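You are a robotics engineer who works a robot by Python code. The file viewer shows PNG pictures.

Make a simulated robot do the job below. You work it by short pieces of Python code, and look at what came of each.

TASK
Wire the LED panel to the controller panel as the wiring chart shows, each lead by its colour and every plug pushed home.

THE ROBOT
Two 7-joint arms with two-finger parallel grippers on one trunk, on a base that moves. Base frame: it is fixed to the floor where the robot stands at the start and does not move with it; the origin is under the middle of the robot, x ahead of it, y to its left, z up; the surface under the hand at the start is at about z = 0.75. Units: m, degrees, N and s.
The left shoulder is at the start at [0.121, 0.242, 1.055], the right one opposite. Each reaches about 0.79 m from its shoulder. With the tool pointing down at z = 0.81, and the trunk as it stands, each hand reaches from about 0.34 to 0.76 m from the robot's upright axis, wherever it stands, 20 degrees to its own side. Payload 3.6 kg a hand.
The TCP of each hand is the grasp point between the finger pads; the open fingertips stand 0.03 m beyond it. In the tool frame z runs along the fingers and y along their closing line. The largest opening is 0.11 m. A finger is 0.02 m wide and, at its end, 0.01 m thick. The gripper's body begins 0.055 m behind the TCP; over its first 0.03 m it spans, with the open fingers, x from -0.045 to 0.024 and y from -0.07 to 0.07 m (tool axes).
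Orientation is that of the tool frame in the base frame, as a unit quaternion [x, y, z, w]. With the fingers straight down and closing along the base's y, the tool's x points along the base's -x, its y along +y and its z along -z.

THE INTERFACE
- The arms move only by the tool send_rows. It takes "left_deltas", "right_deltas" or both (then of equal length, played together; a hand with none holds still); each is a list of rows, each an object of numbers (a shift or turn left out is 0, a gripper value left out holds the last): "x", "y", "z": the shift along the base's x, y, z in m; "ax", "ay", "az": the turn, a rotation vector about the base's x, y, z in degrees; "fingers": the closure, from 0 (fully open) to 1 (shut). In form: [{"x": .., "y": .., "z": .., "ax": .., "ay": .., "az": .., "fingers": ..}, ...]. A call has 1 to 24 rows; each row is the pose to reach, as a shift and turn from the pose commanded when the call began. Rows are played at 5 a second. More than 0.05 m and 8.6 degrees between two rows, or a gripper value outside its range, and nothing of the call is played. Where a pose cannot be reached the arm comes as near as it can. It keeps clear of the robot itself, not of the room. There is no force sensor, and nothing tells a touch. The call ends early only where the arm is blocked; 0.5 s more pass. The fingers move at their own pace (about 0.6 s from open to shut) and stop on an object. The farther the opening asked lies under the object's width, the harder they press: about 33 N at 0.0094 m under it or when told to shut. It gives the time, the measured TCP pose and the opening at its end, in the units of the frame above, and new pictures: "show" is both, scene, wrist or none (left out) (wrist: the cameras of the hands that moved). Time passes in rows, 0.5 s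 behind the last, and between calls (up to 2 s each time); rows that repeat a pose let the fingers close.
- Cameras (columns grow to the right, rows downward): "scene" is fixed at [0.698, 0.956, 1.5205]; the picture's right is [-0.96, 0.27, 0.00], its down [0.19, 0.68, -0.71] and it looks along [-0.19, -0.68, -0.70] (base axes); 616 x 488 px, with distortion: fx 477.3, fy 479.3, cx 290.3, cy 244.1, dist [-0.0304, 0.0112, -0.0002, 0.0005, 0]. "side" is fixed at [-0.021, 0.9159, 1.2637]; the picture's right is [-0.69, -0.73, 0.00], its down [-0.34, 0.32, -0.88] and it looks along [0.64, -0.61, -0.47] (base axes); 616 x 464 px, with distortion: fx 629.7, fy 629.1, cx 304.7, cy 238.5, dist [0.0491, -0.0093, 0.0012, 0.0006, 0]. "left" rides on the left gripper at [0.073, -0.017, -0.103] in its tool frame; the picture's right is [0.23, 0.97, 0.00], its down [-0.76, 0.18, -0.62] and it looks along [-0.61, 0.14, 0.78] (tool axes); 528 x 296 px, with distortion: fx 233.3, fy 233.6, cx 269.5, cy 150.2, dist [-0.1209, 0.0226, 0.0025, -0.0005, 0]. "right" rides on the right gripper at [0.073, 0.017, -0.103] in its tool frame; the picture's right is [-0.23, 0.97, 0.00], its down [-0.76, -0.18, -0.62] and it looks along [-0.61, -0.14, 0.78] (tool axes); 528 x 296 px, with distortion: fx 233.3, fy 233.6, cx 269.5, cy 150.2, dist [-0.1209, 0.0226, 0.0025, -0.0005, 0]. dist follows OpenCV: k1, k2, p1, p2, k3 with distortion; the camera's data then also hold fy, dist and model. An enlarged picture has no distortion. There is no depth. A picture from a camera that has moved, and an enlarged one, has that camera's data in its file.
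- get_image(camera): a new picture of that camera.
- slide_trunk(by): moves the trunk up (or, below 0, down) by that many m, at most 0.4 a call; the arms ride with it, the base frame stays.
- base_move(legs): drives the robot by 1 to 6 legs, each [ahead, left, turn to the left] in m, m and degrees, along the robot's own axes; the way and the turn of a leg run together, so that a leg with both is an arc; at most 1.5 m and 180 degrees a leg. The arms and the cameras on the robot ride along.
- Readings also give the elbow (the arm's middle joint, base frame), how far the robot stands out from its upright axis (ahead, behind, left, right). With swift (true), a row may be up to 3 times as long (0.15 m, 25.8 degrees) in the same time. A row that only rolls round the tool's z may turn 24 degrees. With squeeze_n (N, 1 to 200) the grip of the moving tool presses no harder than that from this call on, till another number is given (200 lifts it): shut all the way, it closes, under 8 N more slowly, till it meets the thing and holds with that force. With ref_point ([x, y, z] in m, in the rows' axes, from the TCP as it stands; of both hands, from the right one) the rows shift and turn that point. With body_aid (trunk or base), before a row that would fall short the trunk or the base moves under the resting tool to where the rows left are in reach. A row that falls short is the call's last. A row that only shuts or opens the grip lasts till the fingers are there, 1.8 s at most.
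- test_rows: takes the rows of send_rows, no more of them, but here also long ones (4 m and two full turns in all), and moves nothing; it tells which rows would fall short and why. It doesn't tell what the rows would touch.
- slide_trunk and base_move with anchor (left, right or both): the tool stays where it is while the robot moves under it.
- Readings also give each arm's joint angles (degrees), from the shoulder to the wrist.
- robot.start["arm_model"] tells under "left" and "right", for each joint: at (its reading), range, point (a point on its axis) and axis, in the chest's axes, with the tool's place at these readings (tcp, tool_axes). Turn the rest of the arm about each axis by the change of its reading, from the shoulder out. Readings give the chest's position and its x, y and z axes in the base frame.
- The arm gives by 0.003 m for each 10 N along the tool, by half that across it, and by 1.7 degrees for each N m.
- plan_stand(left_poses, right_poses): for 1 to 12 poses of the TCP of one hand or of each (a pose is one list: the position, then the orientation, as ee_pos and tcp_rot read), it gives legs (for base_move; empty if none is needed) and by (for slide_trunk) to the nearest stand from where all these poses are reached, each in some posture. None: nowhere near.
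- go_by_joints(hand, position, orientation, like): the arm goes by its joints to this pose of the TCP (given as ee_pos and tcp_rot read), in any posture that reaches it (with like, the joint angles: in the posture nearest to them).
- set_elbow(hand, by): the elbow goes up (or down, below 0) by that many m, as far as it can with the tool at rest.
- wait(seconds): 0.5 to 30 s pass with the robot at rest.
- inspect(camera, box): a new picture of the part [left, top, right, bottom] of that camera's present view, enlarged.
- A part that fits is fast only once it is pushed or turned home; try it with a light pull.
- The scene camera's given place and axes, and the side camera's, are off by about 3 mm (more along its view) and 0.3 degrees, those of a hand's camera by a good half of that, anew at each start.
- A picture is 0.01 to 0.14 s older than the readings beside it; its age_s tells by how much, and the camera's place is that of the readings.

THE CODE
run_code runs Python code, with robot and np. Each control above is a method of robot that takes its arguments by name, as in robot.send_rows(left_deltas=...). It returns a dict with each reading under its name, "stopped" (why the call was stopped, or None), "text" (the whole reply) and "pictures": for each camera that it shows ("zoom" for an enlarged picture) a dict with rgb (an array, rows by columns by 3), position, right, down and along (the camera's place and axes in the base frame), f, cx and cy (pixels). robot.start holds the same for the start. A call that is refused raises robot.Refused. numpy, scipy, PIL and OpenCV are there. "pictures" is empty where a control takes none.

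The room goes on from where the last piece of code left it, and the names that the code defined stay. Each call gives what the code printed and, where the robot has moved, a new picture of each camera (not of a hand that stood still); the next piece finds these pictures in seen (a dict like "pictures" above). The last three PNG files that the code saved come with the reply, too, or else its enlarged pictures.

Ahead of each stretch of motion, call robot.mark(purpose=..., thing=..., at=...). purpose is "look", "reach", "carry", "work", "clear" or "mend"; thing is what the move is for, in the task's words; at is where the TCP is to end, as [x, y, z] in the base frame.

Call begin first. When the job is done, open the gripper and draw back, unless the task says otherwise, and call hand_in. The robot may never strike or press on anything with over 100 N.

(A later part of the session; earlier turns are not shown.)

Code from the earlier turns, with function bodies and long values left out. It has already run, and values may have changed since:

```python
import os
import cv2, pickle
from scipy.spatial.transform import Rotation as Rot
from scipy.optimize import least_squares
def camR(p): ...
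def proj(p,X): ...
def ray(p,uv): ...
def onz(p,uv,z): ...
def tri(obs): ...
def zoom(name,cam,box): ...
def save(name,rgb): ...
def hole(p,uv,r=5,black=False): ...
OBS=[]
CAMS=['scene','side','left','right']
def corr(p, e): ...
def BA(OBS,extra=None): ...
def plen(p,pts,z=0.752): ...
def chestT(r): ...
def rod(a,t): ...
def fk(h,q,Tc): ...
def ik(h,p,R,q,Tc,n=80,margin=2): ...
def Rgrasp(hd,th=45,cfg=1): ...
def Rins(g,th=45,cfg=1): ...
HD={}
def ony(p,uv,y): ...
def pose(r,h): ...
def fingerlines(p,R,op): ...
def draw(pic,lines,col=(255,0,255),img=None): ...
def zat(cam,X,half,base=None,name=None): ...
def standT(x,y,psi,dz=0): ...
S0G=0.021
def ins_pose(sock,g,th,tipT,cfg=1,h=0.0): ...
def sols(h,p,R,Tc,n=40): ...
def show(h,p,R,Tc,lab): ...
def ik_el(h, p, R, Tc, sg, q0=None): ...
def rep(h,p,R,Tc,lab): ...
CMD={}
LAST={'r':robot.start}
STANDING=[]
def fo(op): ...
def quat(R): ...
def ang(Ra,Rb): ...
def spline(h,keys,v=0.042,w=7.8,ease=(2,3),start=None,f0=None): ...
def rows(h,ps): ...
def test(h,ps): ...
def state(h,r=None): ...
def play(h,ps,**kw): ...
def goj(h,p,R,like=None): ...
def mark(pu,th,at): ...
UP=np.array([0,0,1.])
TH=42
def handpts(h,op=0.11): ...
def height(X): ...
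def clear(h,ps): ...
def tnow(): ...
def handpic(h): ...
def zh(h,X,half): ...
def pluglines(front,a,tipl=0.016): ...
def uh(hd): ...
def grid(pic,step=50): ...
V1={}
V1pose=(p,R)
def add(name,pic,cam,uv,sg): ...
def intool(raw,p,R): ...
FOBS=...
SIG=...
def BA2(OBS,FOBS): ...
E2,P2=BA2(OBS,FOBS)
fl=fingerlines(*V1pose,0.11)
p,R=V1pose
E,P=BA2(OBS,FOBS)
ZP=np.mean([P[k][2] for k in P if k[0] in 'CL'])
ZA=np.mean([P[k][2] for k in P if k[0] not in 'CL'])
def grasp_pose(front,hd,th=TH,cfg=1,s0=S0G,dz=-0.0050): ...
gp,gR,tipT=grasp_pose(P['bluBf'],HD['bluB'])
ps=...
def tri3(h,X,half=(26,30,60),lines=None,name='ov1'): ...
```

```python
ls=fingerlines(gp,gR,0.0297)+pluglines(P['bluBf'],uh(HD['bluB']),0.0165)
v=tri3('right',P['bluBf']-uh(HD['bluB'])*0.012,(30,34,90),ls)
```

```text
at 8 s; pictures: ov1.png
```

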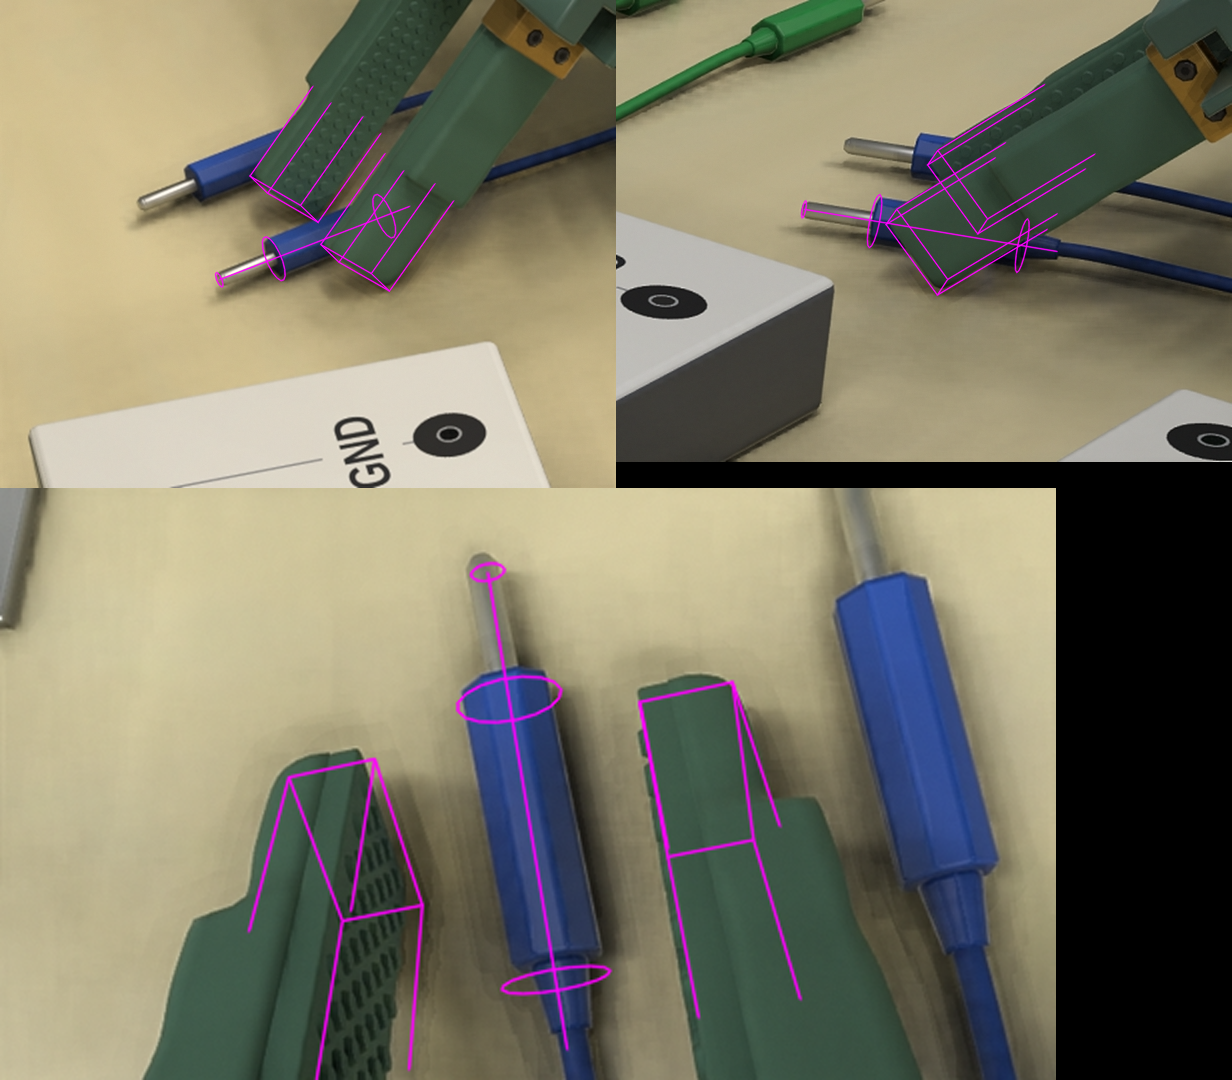

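```python
r=play('right',[(gp,gR,1.0)])
MOUNT={}
for h in('left','right'):
    sy=1 if h=='right' else -1
    Rm=np.array([[-0.2266*sy,0.974,0],[-0.7609,-0.177*sy,-0.6242],[-0.608,-0.1415*sy,0.7812]])
    MOUNT[h]=(np.array([0.0725,0.0172*sy,-0.1035]),Rm)
def rigid(pic,h,ps=None):
    p,R=CMD[h] if ps is None else ps
    q=dict(pic['raw']);q['position']=p+R@MOUNT[h][0];q['right'],q['down'],q['along']=MOUNT[h][1]@R.T
    q=corr(q,E[h]);q['raw']=pic['raw'];q['cam']=h;return q
def zh(h,X,half):
    b=dict(raw=robot.start['pictures'][h]);return rigid(zat(h,X,half,base=rigid(b,h)),h)
ls=fingerlines(gp,gR,r['right_opening'])+pluglines(P['bluBf'],uh(HD['bluB']),0.0165)
v=tri3('right',P['bluBf']-uh(HD['bluB'])*0.005,(30,34,70),ls)
```

```text
t 8.5 right pos [ 0.6121 -0.1744  0.7777] meas-cmd mm [ 0.3  1.5 -0.1] deg [-0.1  -0.1  -0.11] open 0.0092 q [92.3, 106.8, -115.3, 135.1, 17.0, -48.4, -78.4] stopped None
at 9 s; pictures: scene, right, side, ov1.png
```

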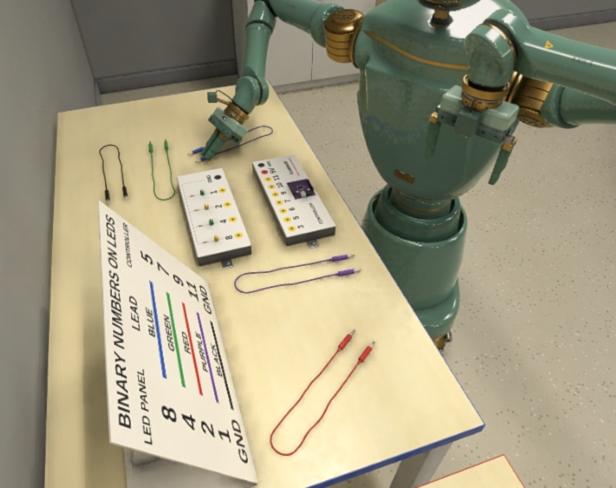

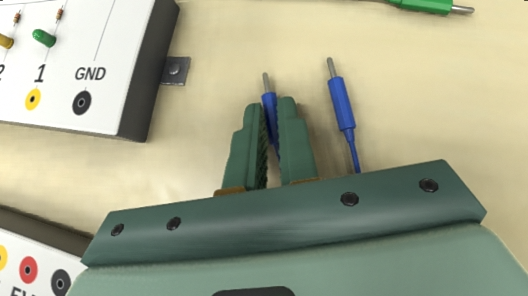

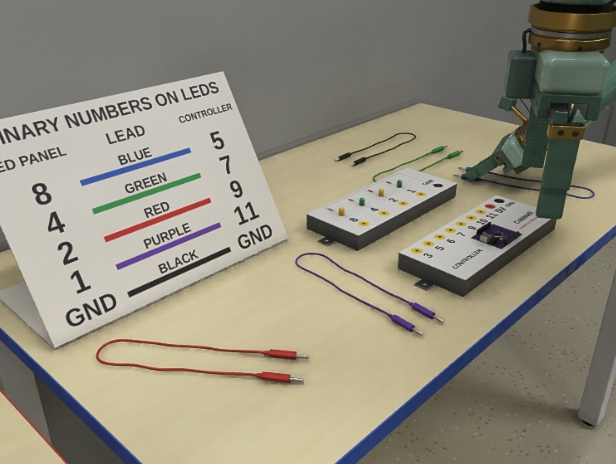

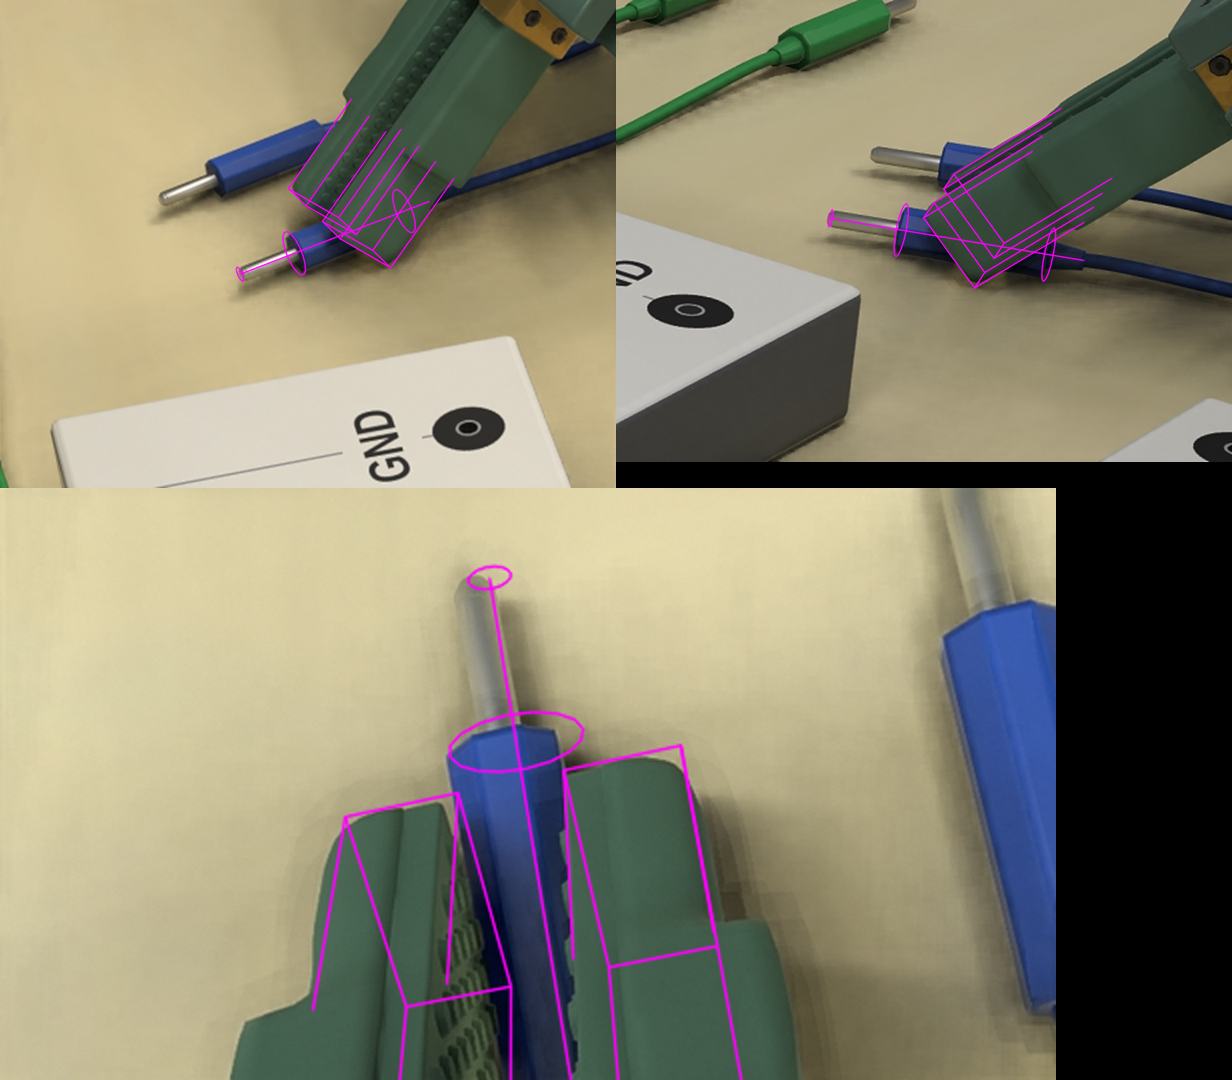

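```python
def slerp(Ra,Rb,t): return Rot.from_rotvec(t*Rot.from_matrix(Rb@Ra.T).as_rotvec()).as_matrix()@Ra
def simq(h,ps,q=None,Tc=None):
    q=np.array(LAST['r'][h+'_joint angles']) if q is None else q;Tc=chestT(LAST['r']) if Tc is None else Tc;out=[]
    for p,R,f in ps:
        q,ok=ik(h,p,R,q,Tc);out.append(np.r_[q,ok])
    return np.round(out).astype(int)
def tipclear(ps,tipT):
    X=np.array([p+R@tipT for p,R,f in ps]);return np.round((X[:,2]-height(X))*1000).astype(int)
ip,iR=ins_pose(P['C5'],85,TH,tipT,h=0.006)
print(ang(gR,iR))
keys=[(gp+[0.01,0,0.05],gR,1),(gp+[0.03,0.07,0.13],slerp(gR,iR,0.25),1),(np.array([0.56,0.08,0.90]),slerp(gR,iR,0.75),1),(ip+UP*0.05,iR,1),(ip,iR,1)]
ps=spline('right',keys,w=8.3);print(len(ps),clear('right',ps),tipclear(ps,tipT));print(simq('right',ps)[::2]);print(test('right',ps))
```

```text
135.6558205734232
21 [13, 38, 69, 89, 102, 110, 86, 86, 88, 89, 88, 86, 93, 117, 115, 114, 92, 74, 58, 39, 29] [ 18  43  73  90 101 107 110  77  76  74  71  68  65  96  94  92  91  51  34  15   5]
[[  92  108 -112  136   22  -48  -82    1]
 [  92  108  -94  138   53  -58  -88    1]
 [  95  100  -84  136   76  -73  -77    1]
 [  97   92  -79  134   90  -84  -59    1]
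 [  99   85  -78  131   99  -89  -41    1]
 [  99   78  -77  129  103  -89  -24    1]
 [  99   73  -78  128  104  -85   -8    1]
 [  98   68  -78  128  101  -79    7    1]
 [  95   64  -78  131   95  -72   25    1]
 [  89   61  -79  134   80  -64   43    1]
 [  84   60  -80  133   73  -61   45    1]]
every row is in reach
at 9 s; pictures: scene, side
```

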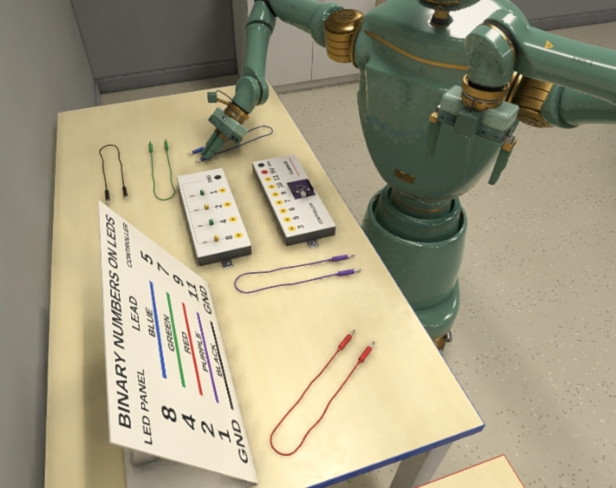

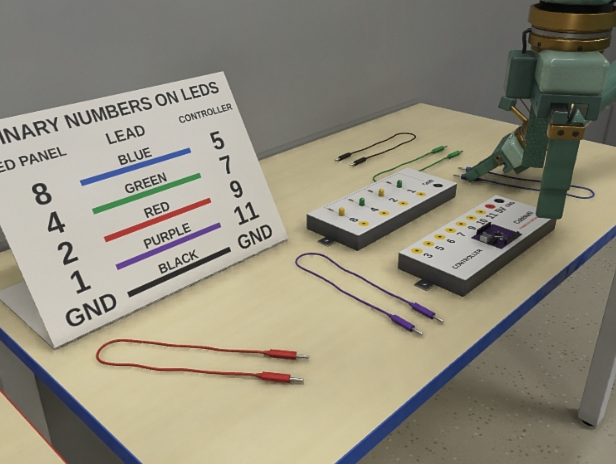

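```python
mark('carry','blue lead, plug to controller socket 5',ip-UP*0.0225)
r=play('right',ps)
def ring(c,r): return np.array([c+r*np.array([np.cos(t),np.sin(t),0]) for t in np.linspace(0,2*np.pi,25)])
v=tri3('right',P['C5']+UP*0.015,(28,32,50))
```

```text
t 13.2 right pos [0.4854 0.143  0.8407] meas-cmd mm [ 0.2 -0.1 -0.9] deg [-0.13 -0.11  0.1 ] open 0.0091 q [84.5, 60.0, -81.2, 133.1, 72.3, -60.4, 45.1] stopped None
at 13 s; pictures: scene, right, side, ov1.png
```

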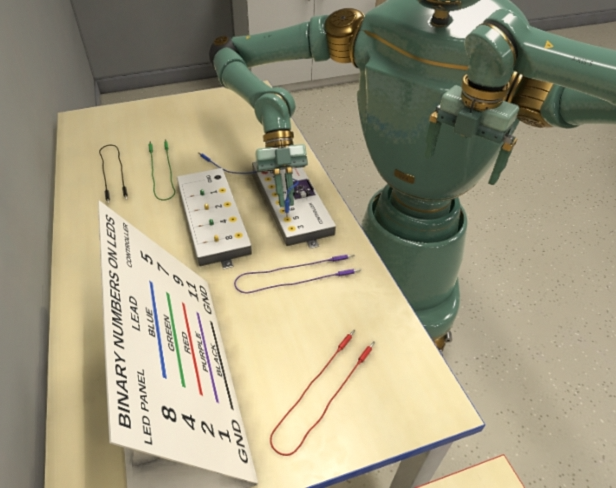

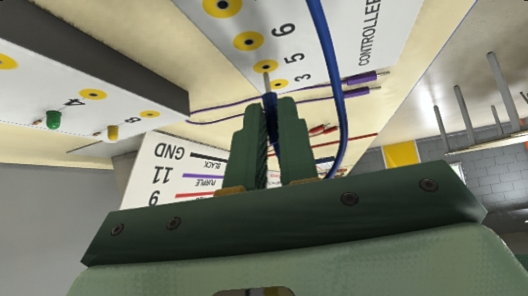

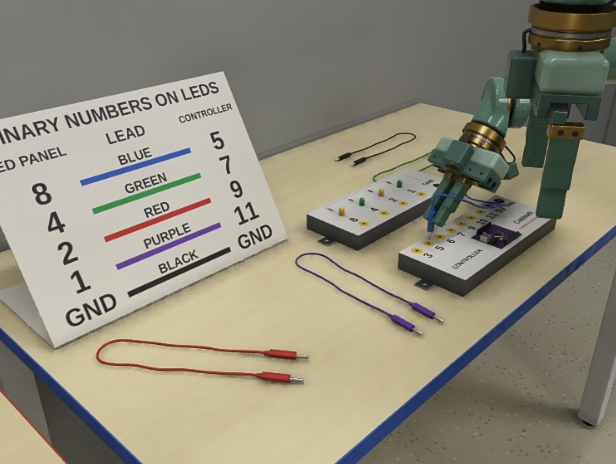

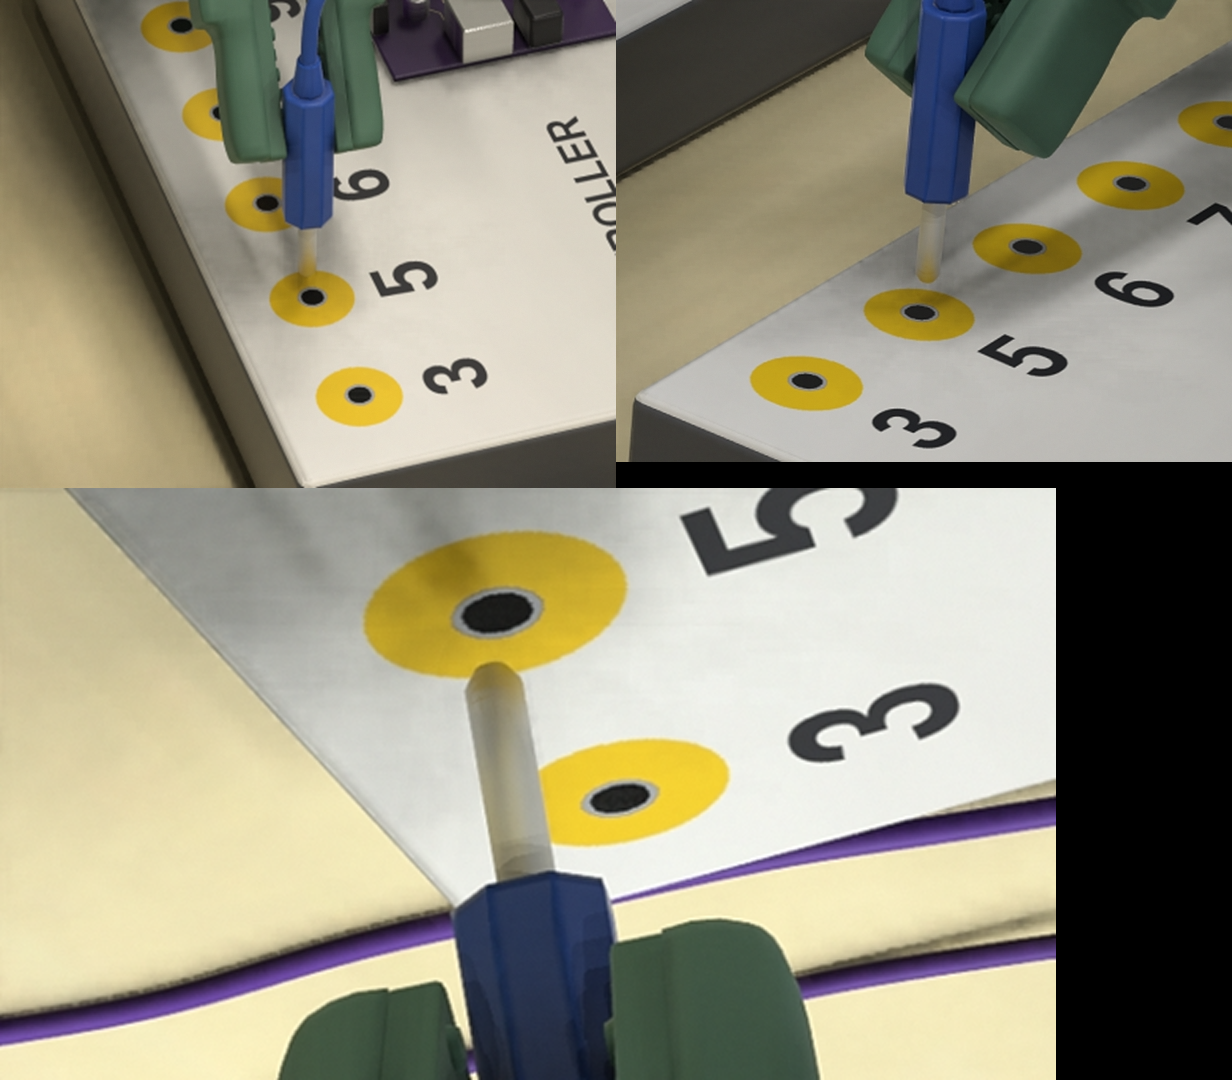

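```python
from scipy.ndimage import map_coordinates, gaussian_filter
def sample(pic,X):
    uv=proj(pic,X.reshape(-1,3));g=pic['rgb'].astype(float)
    return np.stack([map_coordinates(g[...,c],[uv[:,1],uv[:,0]],order=1,mode='nearest') for c in range(3)],-1).reshape(X.shape[:-1]+(3,))
def findring(pic,c,search=0.004):
    # where this camera sees the socket's painted ring, on the panel's plane
    t=np.linspace(0,2*np.pi,72,endpoint=False);U=np.stack([np.cos(t),np.sin(t),0*t],1)
    def score(d,r=0.009):
        o=c+[d[0],d[1],0];a=sample(pic,o+U*(r-0.0005));b=sample(pic,o+U*(r+0.0005))
        e=np.clip((b[:,2]-a[:,2]),0,None);return -np.mean(np.minimum(e,np.percentile(e,70)))
    best=min(((score((x,y)),x,y) for x in np.arange(-search,search,.0005) for y in np.arange(-search,search,.0005)))
    from scipy.optimize import minimize
    def f(d):
        o=c+[d[0],d[1],0];rr=np.linspace(.0075,.0105,31);pr=sample(pic,o+U[:,None,:]*rr[None,:,None])[...,2]
        g=np.diff(gaussian_filter(pr,(0,1.5)),axis=1);i=g.argmax(1);w=g.max(1)
        g2=np.clip(g-0.4*w[:,None],0,None);re=(g2*(rr[1:]+rr[:-1])/2).sum(1)/(g2.sum(1)+1e-9)
        m=w>0.4*np.percentile(w,75)
        s=least_squares(lambda x:(re[m]-x[2]-U[m,:2]@x[:2])*1e3,[0,0,.009],loss='cauchy',f_scale=0.08,x_scale=1e-3);return s.x
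    d=np.array(best[1:])
    for i in range(3): x=f(d);d=d+x[:2]
    return c+[d[0],d[1],0],x[2]
PX=14
def rectify(v,c,top=34,name='ov2',marks=None):
    ims=[];info={}
    for k,pic in v.items():
        o,rr=findring(pic,c);d=o-pic['position'];el=np.degrees(np.arctan2(-d[2],np.hypot(d[0],d[1])));d[2]=0;d/=np.linalg.norm(d);lat=np.array([d[1],-d[0],0])
        xs=np.arange(-14*PX,14*PX+1)/PX*1e-3;zs=np.arange(top*PX,-10*PX,-1)/PX*1e-3
        raw=sample(pic,o+xs[None,:,None]*lat+zs[:,None,None]*UP);im=np.ascontiguousarray(np.clip(raw,0,255).astype(np.uint8))
        for x in range(-14,15):
            cv2.line(im,((14+x)*PX,im.shape[0]-(12 if x%5==0 else 6)),((14+x)*PX,im.shape[0]),(255,0,0),1)
        for z in range(-5,top,1):
            y=(top-z)*PX;cv2.line(im,(0,y),(10 if z%5==0 else 4,y),(255,0,0),1)
            if z%5==0: cv2.putText(im,str(z),(12,y+4),0,0.4,(255,0,0),1)
            if z%2==0: im[y-1:y+2,14*PX]=(255,0,255);im[y-1:y+2,12*PX]=(0,255,255);im[y-1:y+2,16*PX]=(0,255,255)
        ims.append(np.pad(im,((0,0),(0,400-im.shape[1]),(0,0))));info[k]=dict(o=o,lat=lat,d=d,el=el,raw=raw,top=top,pic=pic)
        print(k,'ring seen at',np.round((o-c)*1e3,2),'r',round(rr*1e3,2),'lat',np.round(lat,2),'elev',round(el))
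    save(name,np.hstack(ims));return info
info=rectify(v,P['C5'])
```

```text
scene ring seen at [0.09 0.47 0.  ] r 8.99 lat [-0.97  0.26  0.  ] elev 42
side ring seen at [-0.64  0.8   0.  ] r 9.01 lat [-0.83 -0.56  0.  ] elev 28
right ring seen at [0.56 2.39 0.  ] r 9.05 lat [ 0.98 -0.19  0.  ] elev 30
at 13 s; pictures: ov2.png
```

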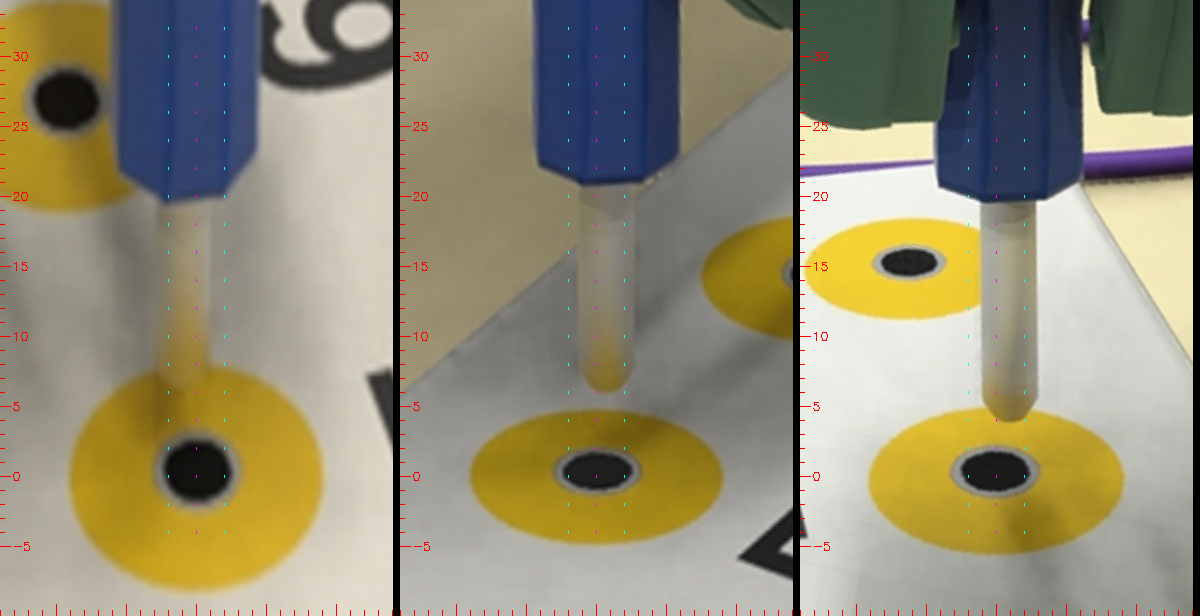

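```python
def solve(info,px,zb):
    """px: pin centre column in the composite per view; zb: lowest row of the tip (mm) per view"""
    A=[];b=[]
    for i,(k,I) in enumerate(info.items()):
        wl=1/0.15 if k in('scene','side') else 1/0.1
        if px[i] is not None: A.append(np.r_[I['lat'][:2],0]*wl);b.append((px[i]-400*i-14*PX)/PX*wl)
        if zb[i] is not None:
            t=np.tan(np.radians(I['el']));A.append(np.r_[I['d'][:2]*t,1]/0.3);b.append((zb[i]+1.0*t)/0.3)
    x,*_=np.linalg.lstsq(np.array(A),np.array(b),rcond=None);print('tip-hole mm',x,'resid (sigmas)',np.array(A)@x-b);return x*1e-3
off=solve(info,[183,606.5,1010],[6.1,6.0,3.9])
p0,R0=CMD['right'];mouth=p0-off   # TCP when the tip is at the mouth of the hole
mark('work','blue lead, plug into controller socket 5',mouth-UP*0.019)
r=play('right',[(mouth+UP*z,R0,1) for z in (0.004,0.0015,-0.001,-0.0035,-0.006)])
v=tri3('right',P['C5']+UP*0.01,(28,32,50));info2=rectify(v,P['C5'])
```

```text
tip-hole mm [ 0.5503 -2.0245  5.4726] resid (sigmas) [-0.863   0.3495 -0.4514 -0.0054 -0.778  -0.3441]
t 14.5 right pos [0.485  0.1436 0.8303] meas-cmd mm [ 0.3 -1.6  0.2] deg [-0.21 -0.03  0.12] open 0.0091 q [83.7, 59.3, -82.9, 132.0, 69.6, -58.7, 45.1] stopped None
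scene ring seen at [0.05 0.59 0.  ] r 9.0 lat [-0.97  0.26  0.  ] elev 42
side ring seen at [-0.54  0.69  0.  ] r 9.01 lat [-0.83 -0.56  0.  ] elev 28
right ring seen at [0.24 0.27 0.  ] r 8.91 lat [ 0.98 -0.2   0.  ] elev 27
at 15 s; pictures: scene, right, side, ov1.png, ov2.png
```

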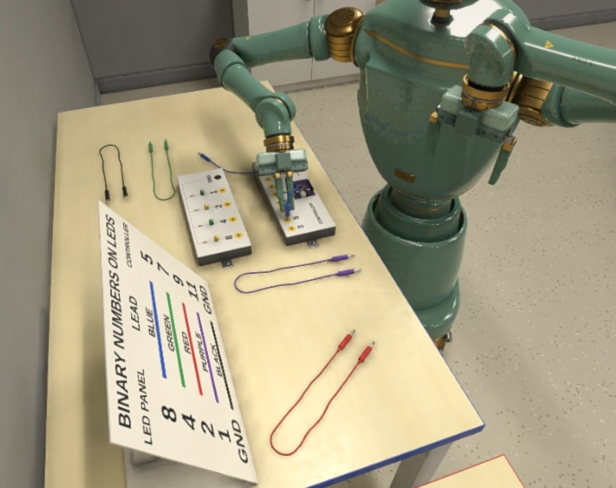

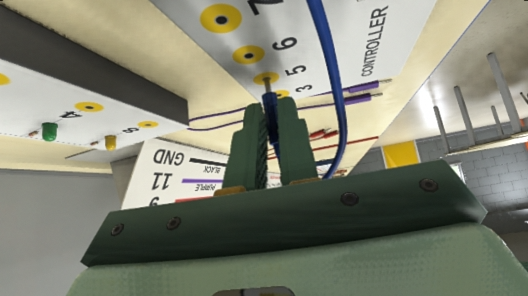

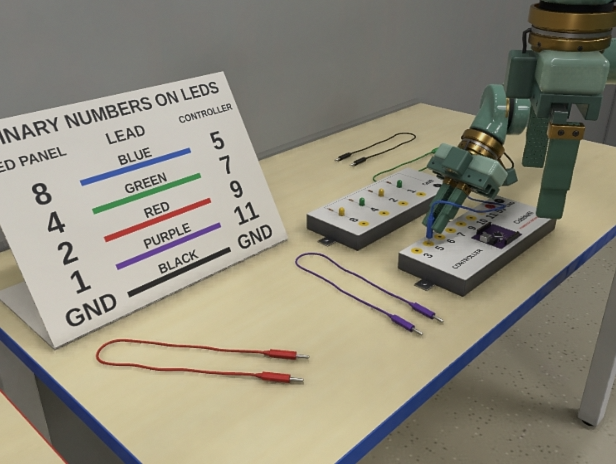

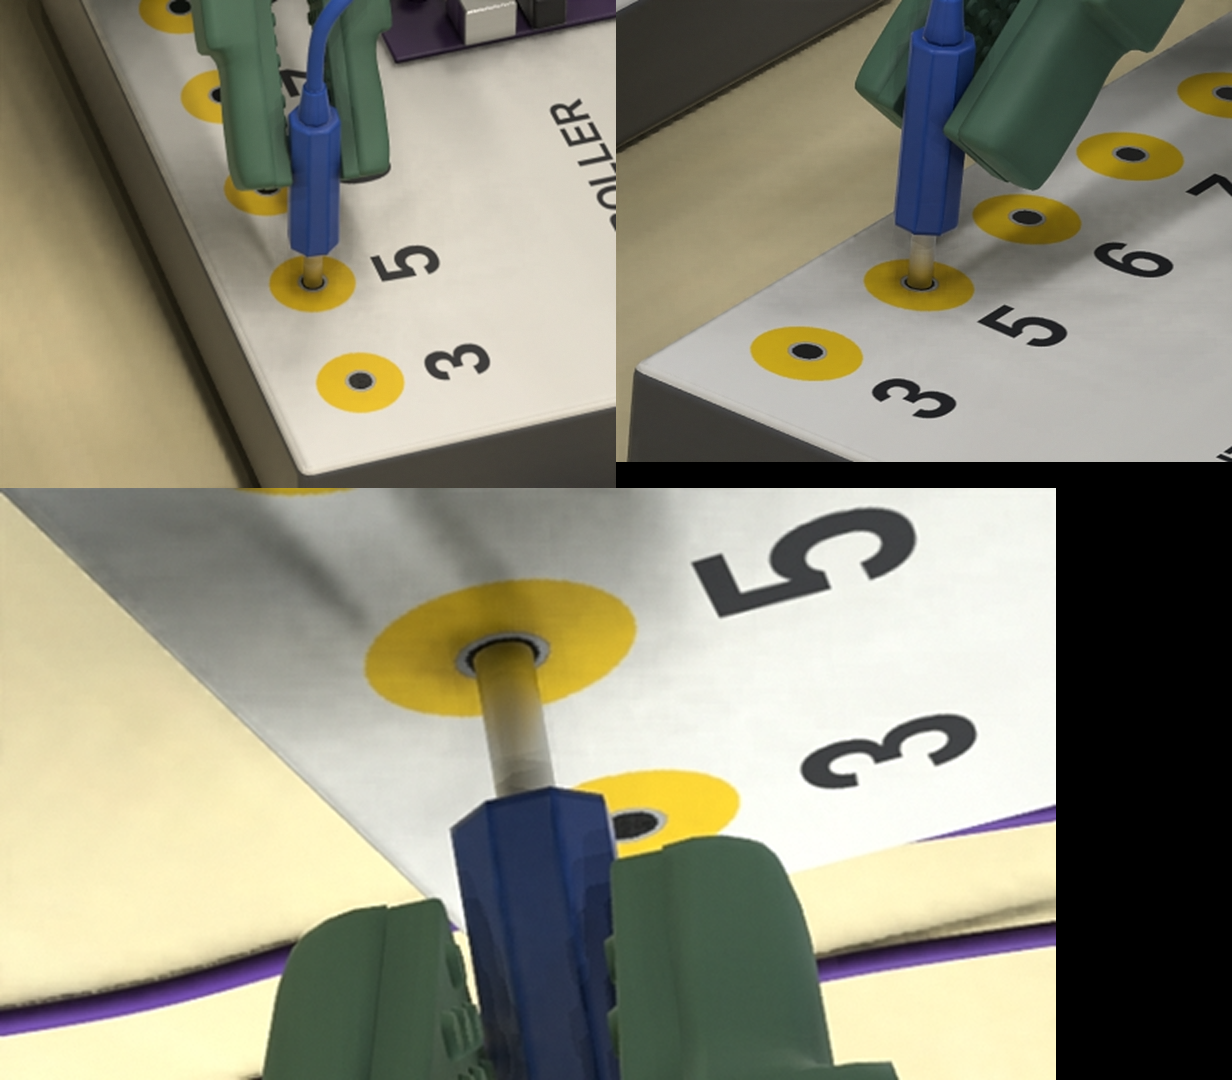

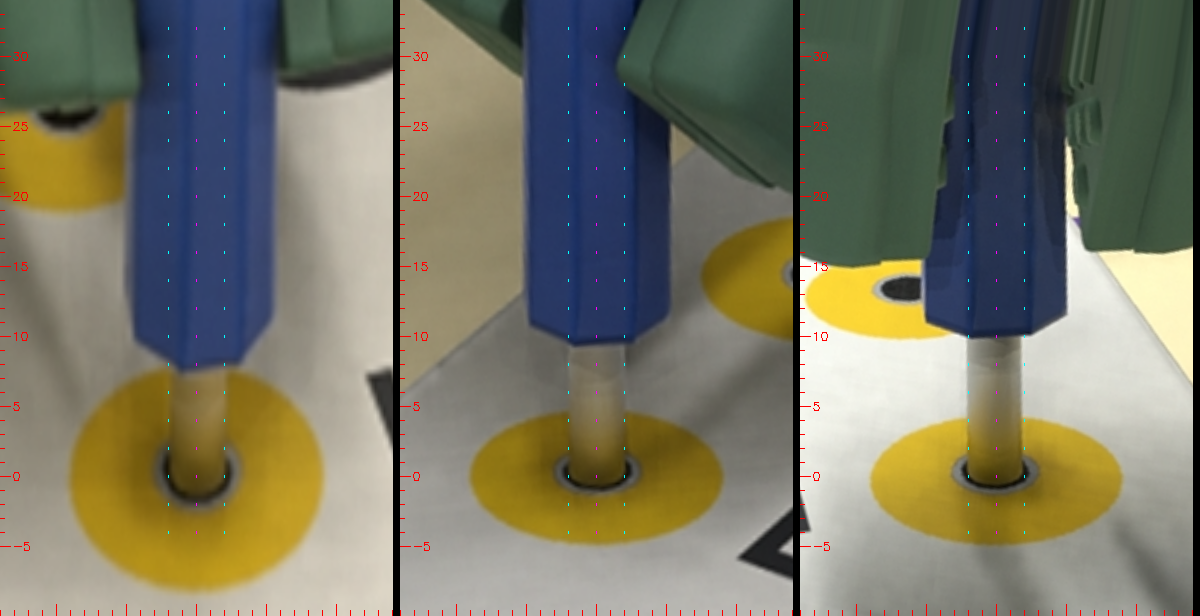

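```python
r=play('right',[(mouth+UP*z,R0,1) for z in (-0.009,-0.013,-0.0165,-0.019,-0.021)])
v=tri3('right',P['C5']+UP*0.01,(28,32,50));info2=rectify(v,P['C5'])
```

```text
t 15.8 right pos [0.4847 0.1442 0.8175] meas-cmd mm [ 0.  -1.   2.4] deg [ 0.41 -0.16  0.17] open 0.0091 q [81.5, 59.2, -83.2, 131.2, 66.5, -56.9, 44.6] stopped None
scene ring seen at [0.04 0.54 0.  ] r 9.03 lat [-0.97  0.26  0.  ] elev 42
side ring seen at [-0.53  0.67  0.  ] r 9.03 lat [-0.83 -0.56  0.  ] elev 28
right ring seen at [-1.12 -6.16  0.  ] r 8.5 lat [ 0.98 -0.19  0.  ] elev 23
at 16 s; pictures: scene, right, side, ov1.png, ov2.png
```

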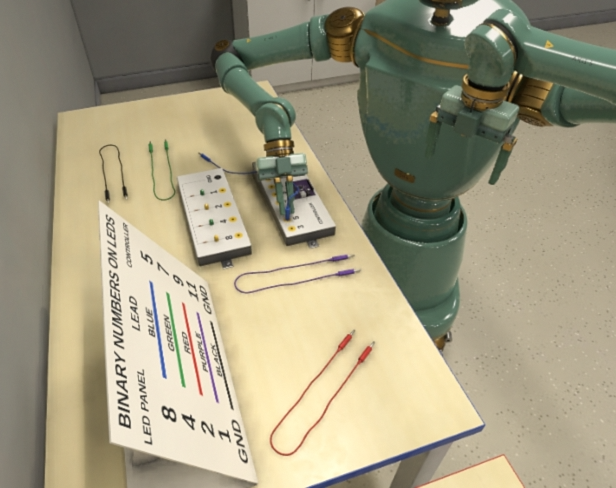

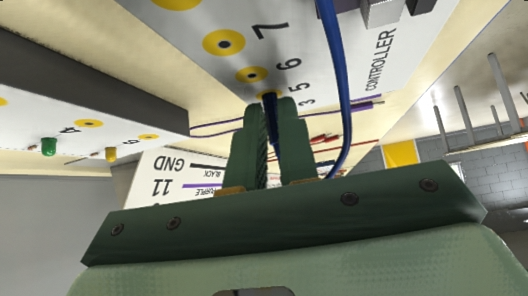

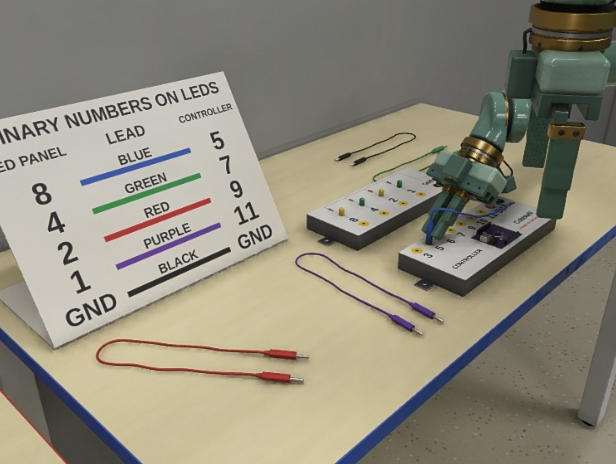

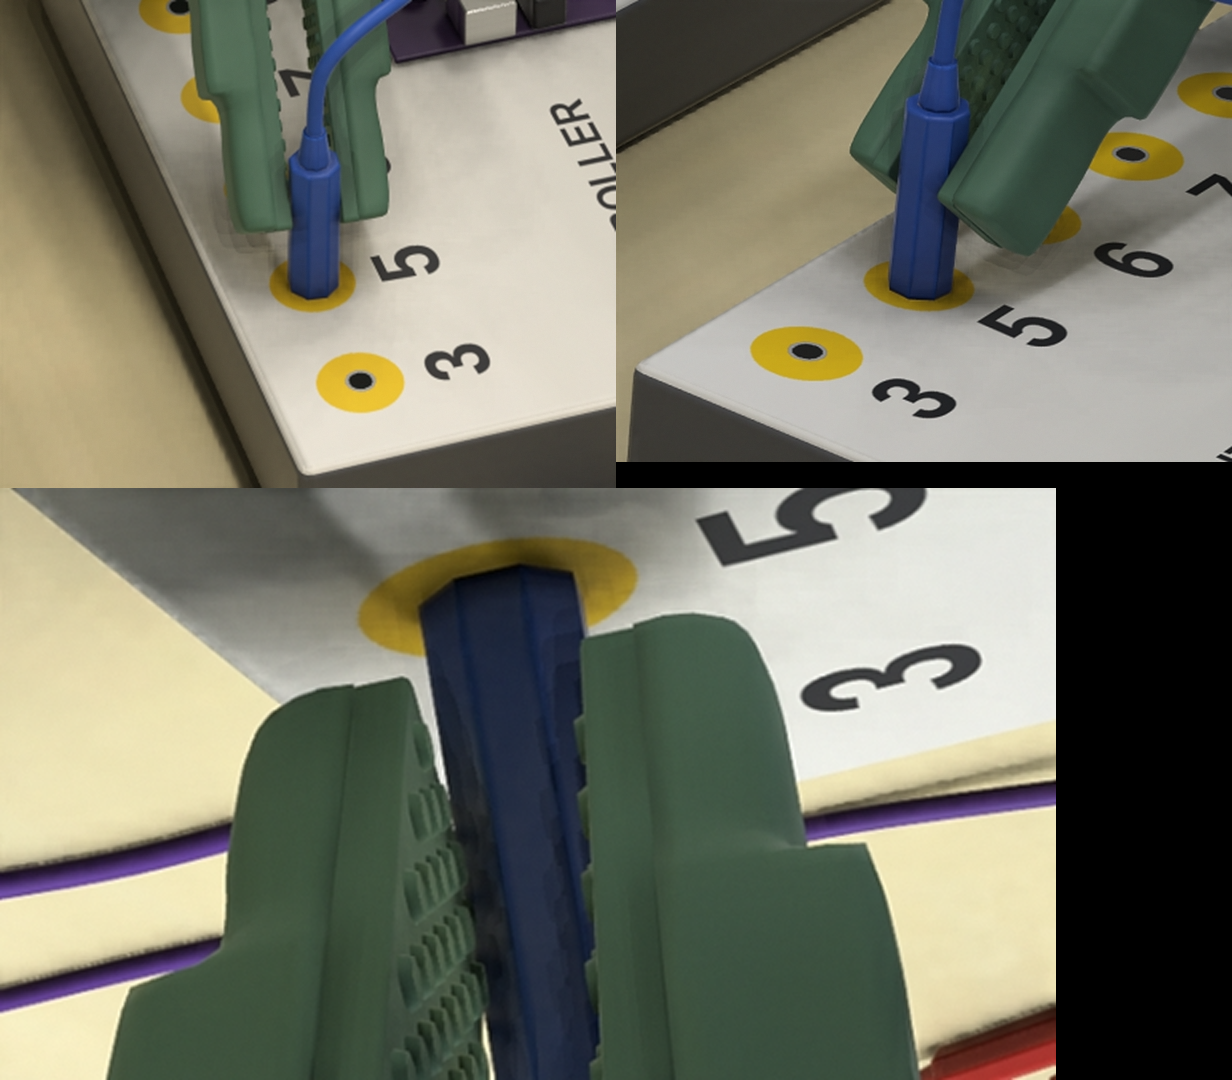

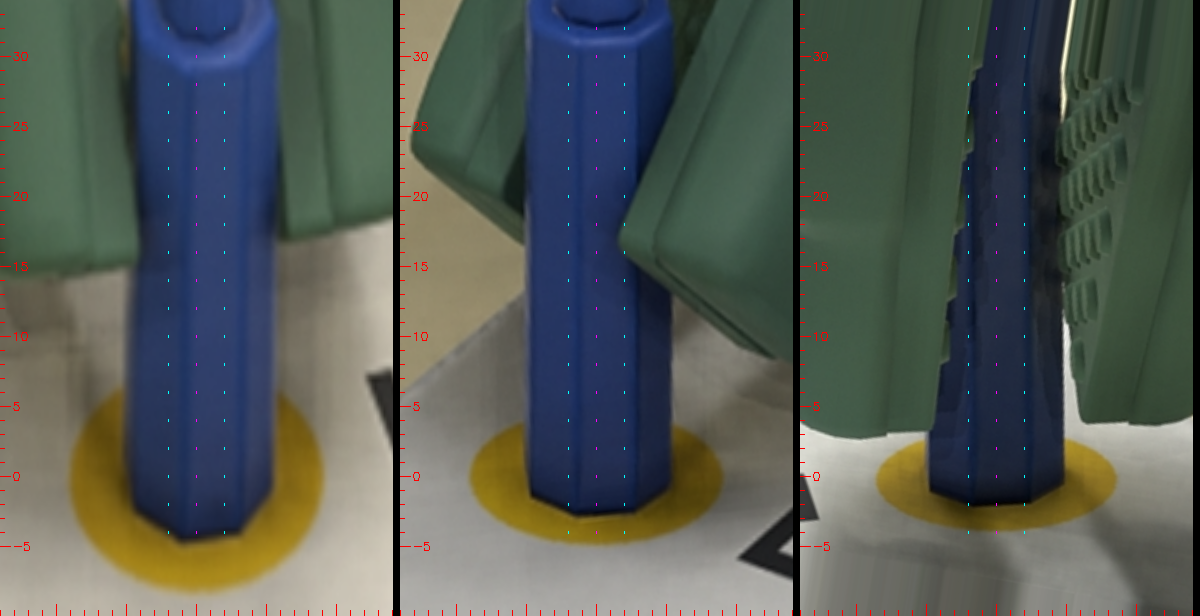

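```python
r=play('right',[(mouth+UP*z,R0,1) for z in (-0.0185,-0.0168)])
v=tri3('right',P['C5']+UP*0.01,(28,32,50),name='tmp');os.remove('tmp.png');info2=rectify(v,P['C5'])
```

```text
t 16.7 right pos [0.4849 0.1446 0.8177] meas-cmd mm [ 0.2 -0.6 -1.6] deg [-0.21 -0.03  0.12] open 0.0091 q [81.9, 59.0, -83.3, 131.2, 67.6, -57.6, 44.7] stopped None
scene ring seen at [0.04 0.53 0.  ] r 9.04 lat [-0.97  0.26  0.  ] elev 42
side ring seen at [-0.53  0.67  0.  ] r 9.03 lat [-0.83 -0.56  0.  ] elev 28
right ring seen at [0.72 3.09 0.  ] r 9.13 lat [ 0.98 -0.19  0.  ] elev 24
at 17 s; pictures: scene, side, ov2.png
```

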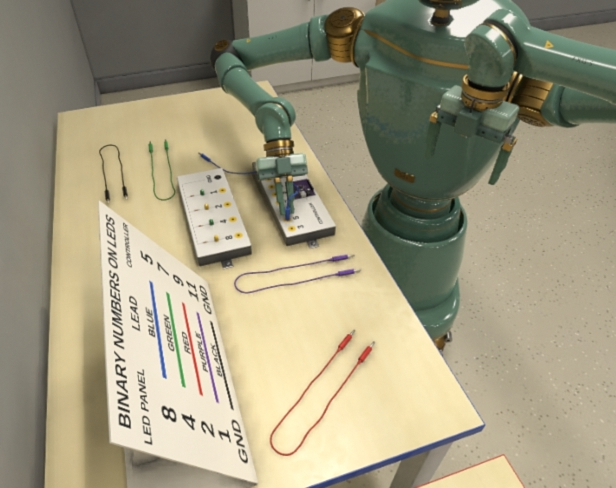

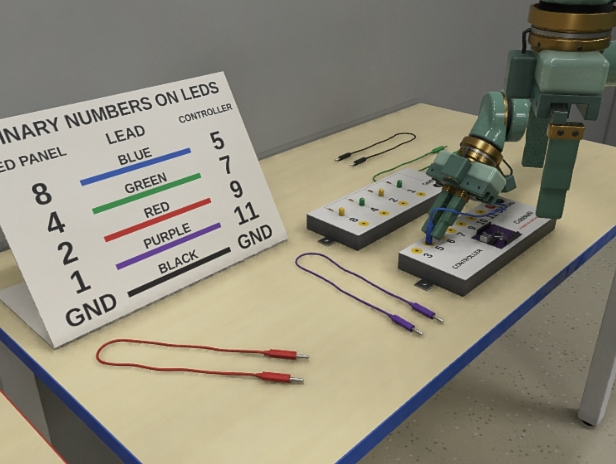

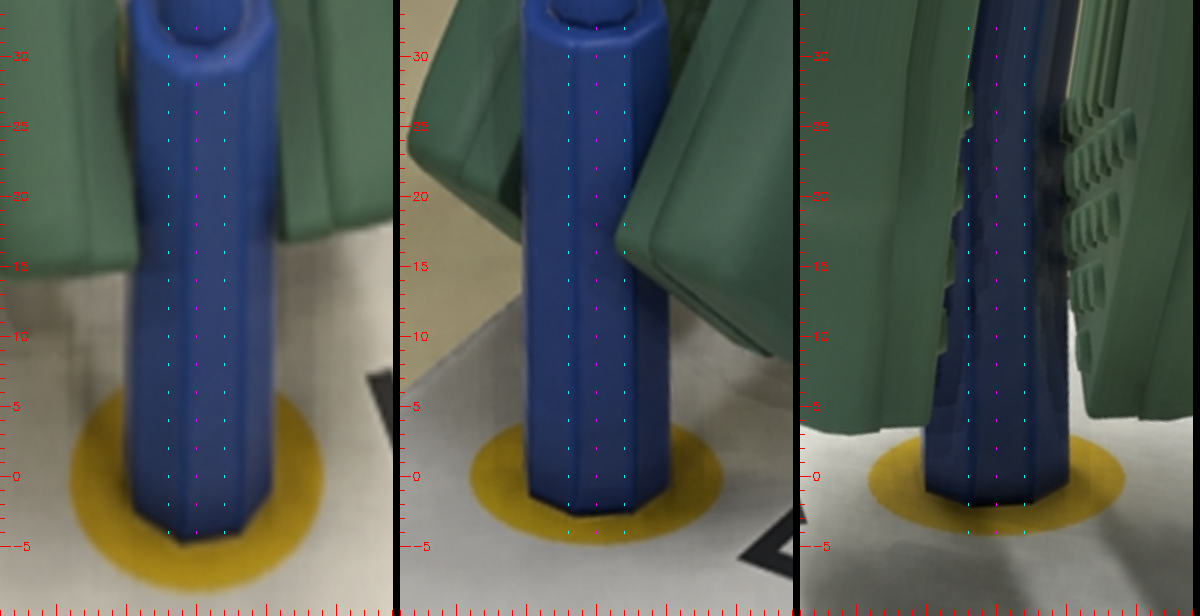

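```python
def look2(X,half=(40,45),name='ov1',lines=None):
    a=zat('scene',X,half[0]);b=zat('side',X,half[1]);out=np.zeros((488,1232,3),np.uint8)
    out[:,:616]=draw(a,lines) if lines else a['rgb'];out[:462,616:]=draw(b,lines) if lines else b['rgb'];save(name,out);return a,b
look2(np.array([0.53,0.03,0.8]),(75,100),'ov1');a,b=look2(np.array([0.63,-0.19,0.755]),(36,45),'ov2')
```

```text
at 17 s; pictures: ov1.png, ov2.png
```

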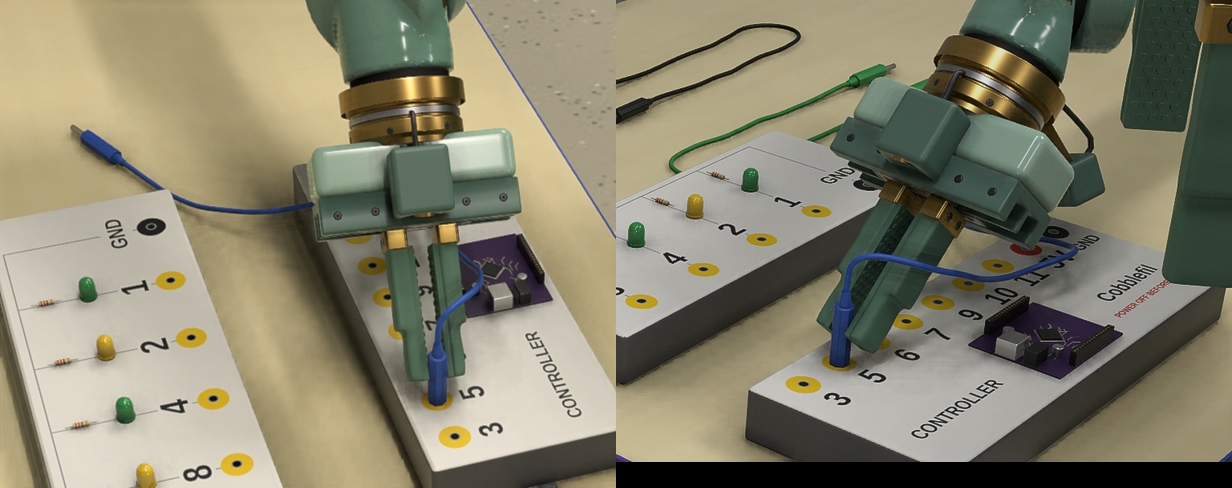

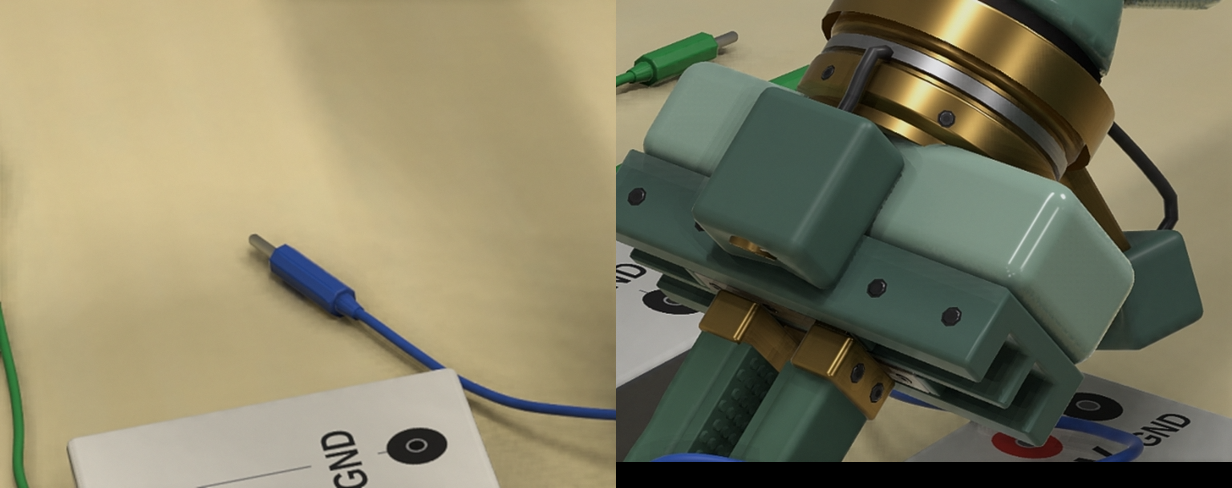

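```python
def fitplug(obs_):
    """obs_: list of (pic, tip, front, rear) pixels; the plug lies on the table"""
    def pts(x):
        u=uh(x[2]);f=np.array([x[0],x[1],ZA]);return np.array([f+u*0.0172,f,f-u*0.034])
    pic,t,f,r_=obs_[0];F=onz(pic,f,ZA);d=onz(pic,t,ZA)-onz(pic,r_,ZA)
    s=least_squares(lambda x:np.concatenate([(proj(o[0],pts(x))-np.array(o[1:])).ravel() for o in obs_]),[F[0],F[1],np.degrees(np.arctan2(d[1],d[0]))],x_scale=[1e-3,1e-3,1])
    print('front',s.x[:2],'heading',round(s.x[2],1),'resid px',np.round(s.fun,1));return np.array([s.x[0],s.x[1],ZA]),s.x[2]
STANDING.append('C5')
fA,hA=fitplug([(a,(251,237),(278,257),(341,302))])
def leave(h,back=0.03):
    p,R=CMD[h];u=R[:,2].copy();u[2]=0;u/=np.linalg.norm(u)
    return p,R,u
for th in (42,46):
    gp,gR,tipT=grasp_pose(fA,hA,th);print(th,clear('right',[(gp,gR,fo(.03))]));X=handpts('right',.03)@gR.T+gp;d=X[:,2]-height(X);print(np.c_[X,d][np.argsort(d)[4:12]])
gp,gR,tipT=grasp_pose(fA,hA,TH)
p0,R0,u=leave('right');f=fo(0.028)
keys=[(p0-u*0.03+UP*0.03,R0,f),(p0-u*0.06+UP*0.11,slerp(R0,gR,0.1),f),(np.array([0.58,-0.05,0.92]),slerp(R0,gR,0.6),f),(gp+UP*0.09,gR,f),(gp+UP*0.03,gR,f),(gp,gR,f)]
ps=spline('right',keys,w=8.3,f0=f);print(ang(R0,gR),len(ps),clear('right',ps));print(simq('right',ps)[::2]);print(test('right',ps))
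```

```text
front [ 0.64   -0.1854] heading -62.9 resid px [-1.5 -1.2  1.8  0.9 -0.3  0.3]
42 [0]
[[ 0.6204 -0.0704  0.7846  0.0016]
 [ 0.6232 -0.1855  0.7652  0.0152]
 [ 0.6499 -0.1718  0.7652  0.0152]
 [ 0.6143 -0.19    0.7652  0.0152]
 [ 0.6588 -0.1672  0.7652  0.0152]
 [ 0.6102 -0.0505  0.8046  0.0216]
 [ 0.6361 -0.0572  0.8169  0.0339]
 [ 0.6198 -0.0656  0.8169  0.0339]]
46 [0]
[[ 0.6216 -0.0727  0.7908  0.0078]
 [ 0.6236 -0.1864  0.7642  0.0142]
 [ 0.6503 -0.1727  0.7642  0.0142]
 [ 0.6147 -0.1909  0.7642  0.0142]
 [ 0.6592 -0.1681  0.7642  0.0142]
 [ 0.6121 -0.0542  0.8123  0.0293]
 [ 0.6384 -0.0616  0.8233  0.0403]
 [ 0.622  -0.0699  0.8233  0.0403]]
94.39210862852242 18 [16, 37, 71, 98, 106, 108, 107, 139, 134, 101, 92, 113, 104, 90, 59, 29, 10, 0]
[[  83   61  -83  133   69  -58   44    1]
 [  93   67  -81  139   87  -67   42    1]
 [ 106   69  -81  136  113  -87   37    1]
 [ 111   69  -84  130  126 -106   33    1]
 [ 115   69  -90  126  133 -123   33    1]
 [ 117   68  -97  123  136 -138   34    1]
 [ 118   68 -107  123  135 -151   36    1]
 [ 109   68 -111  120  124 -155   36    1]
 [  97   66 -107  116  112 -147   31    1]]
every row is in reach
at 17 s; pictures: scene, side
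```

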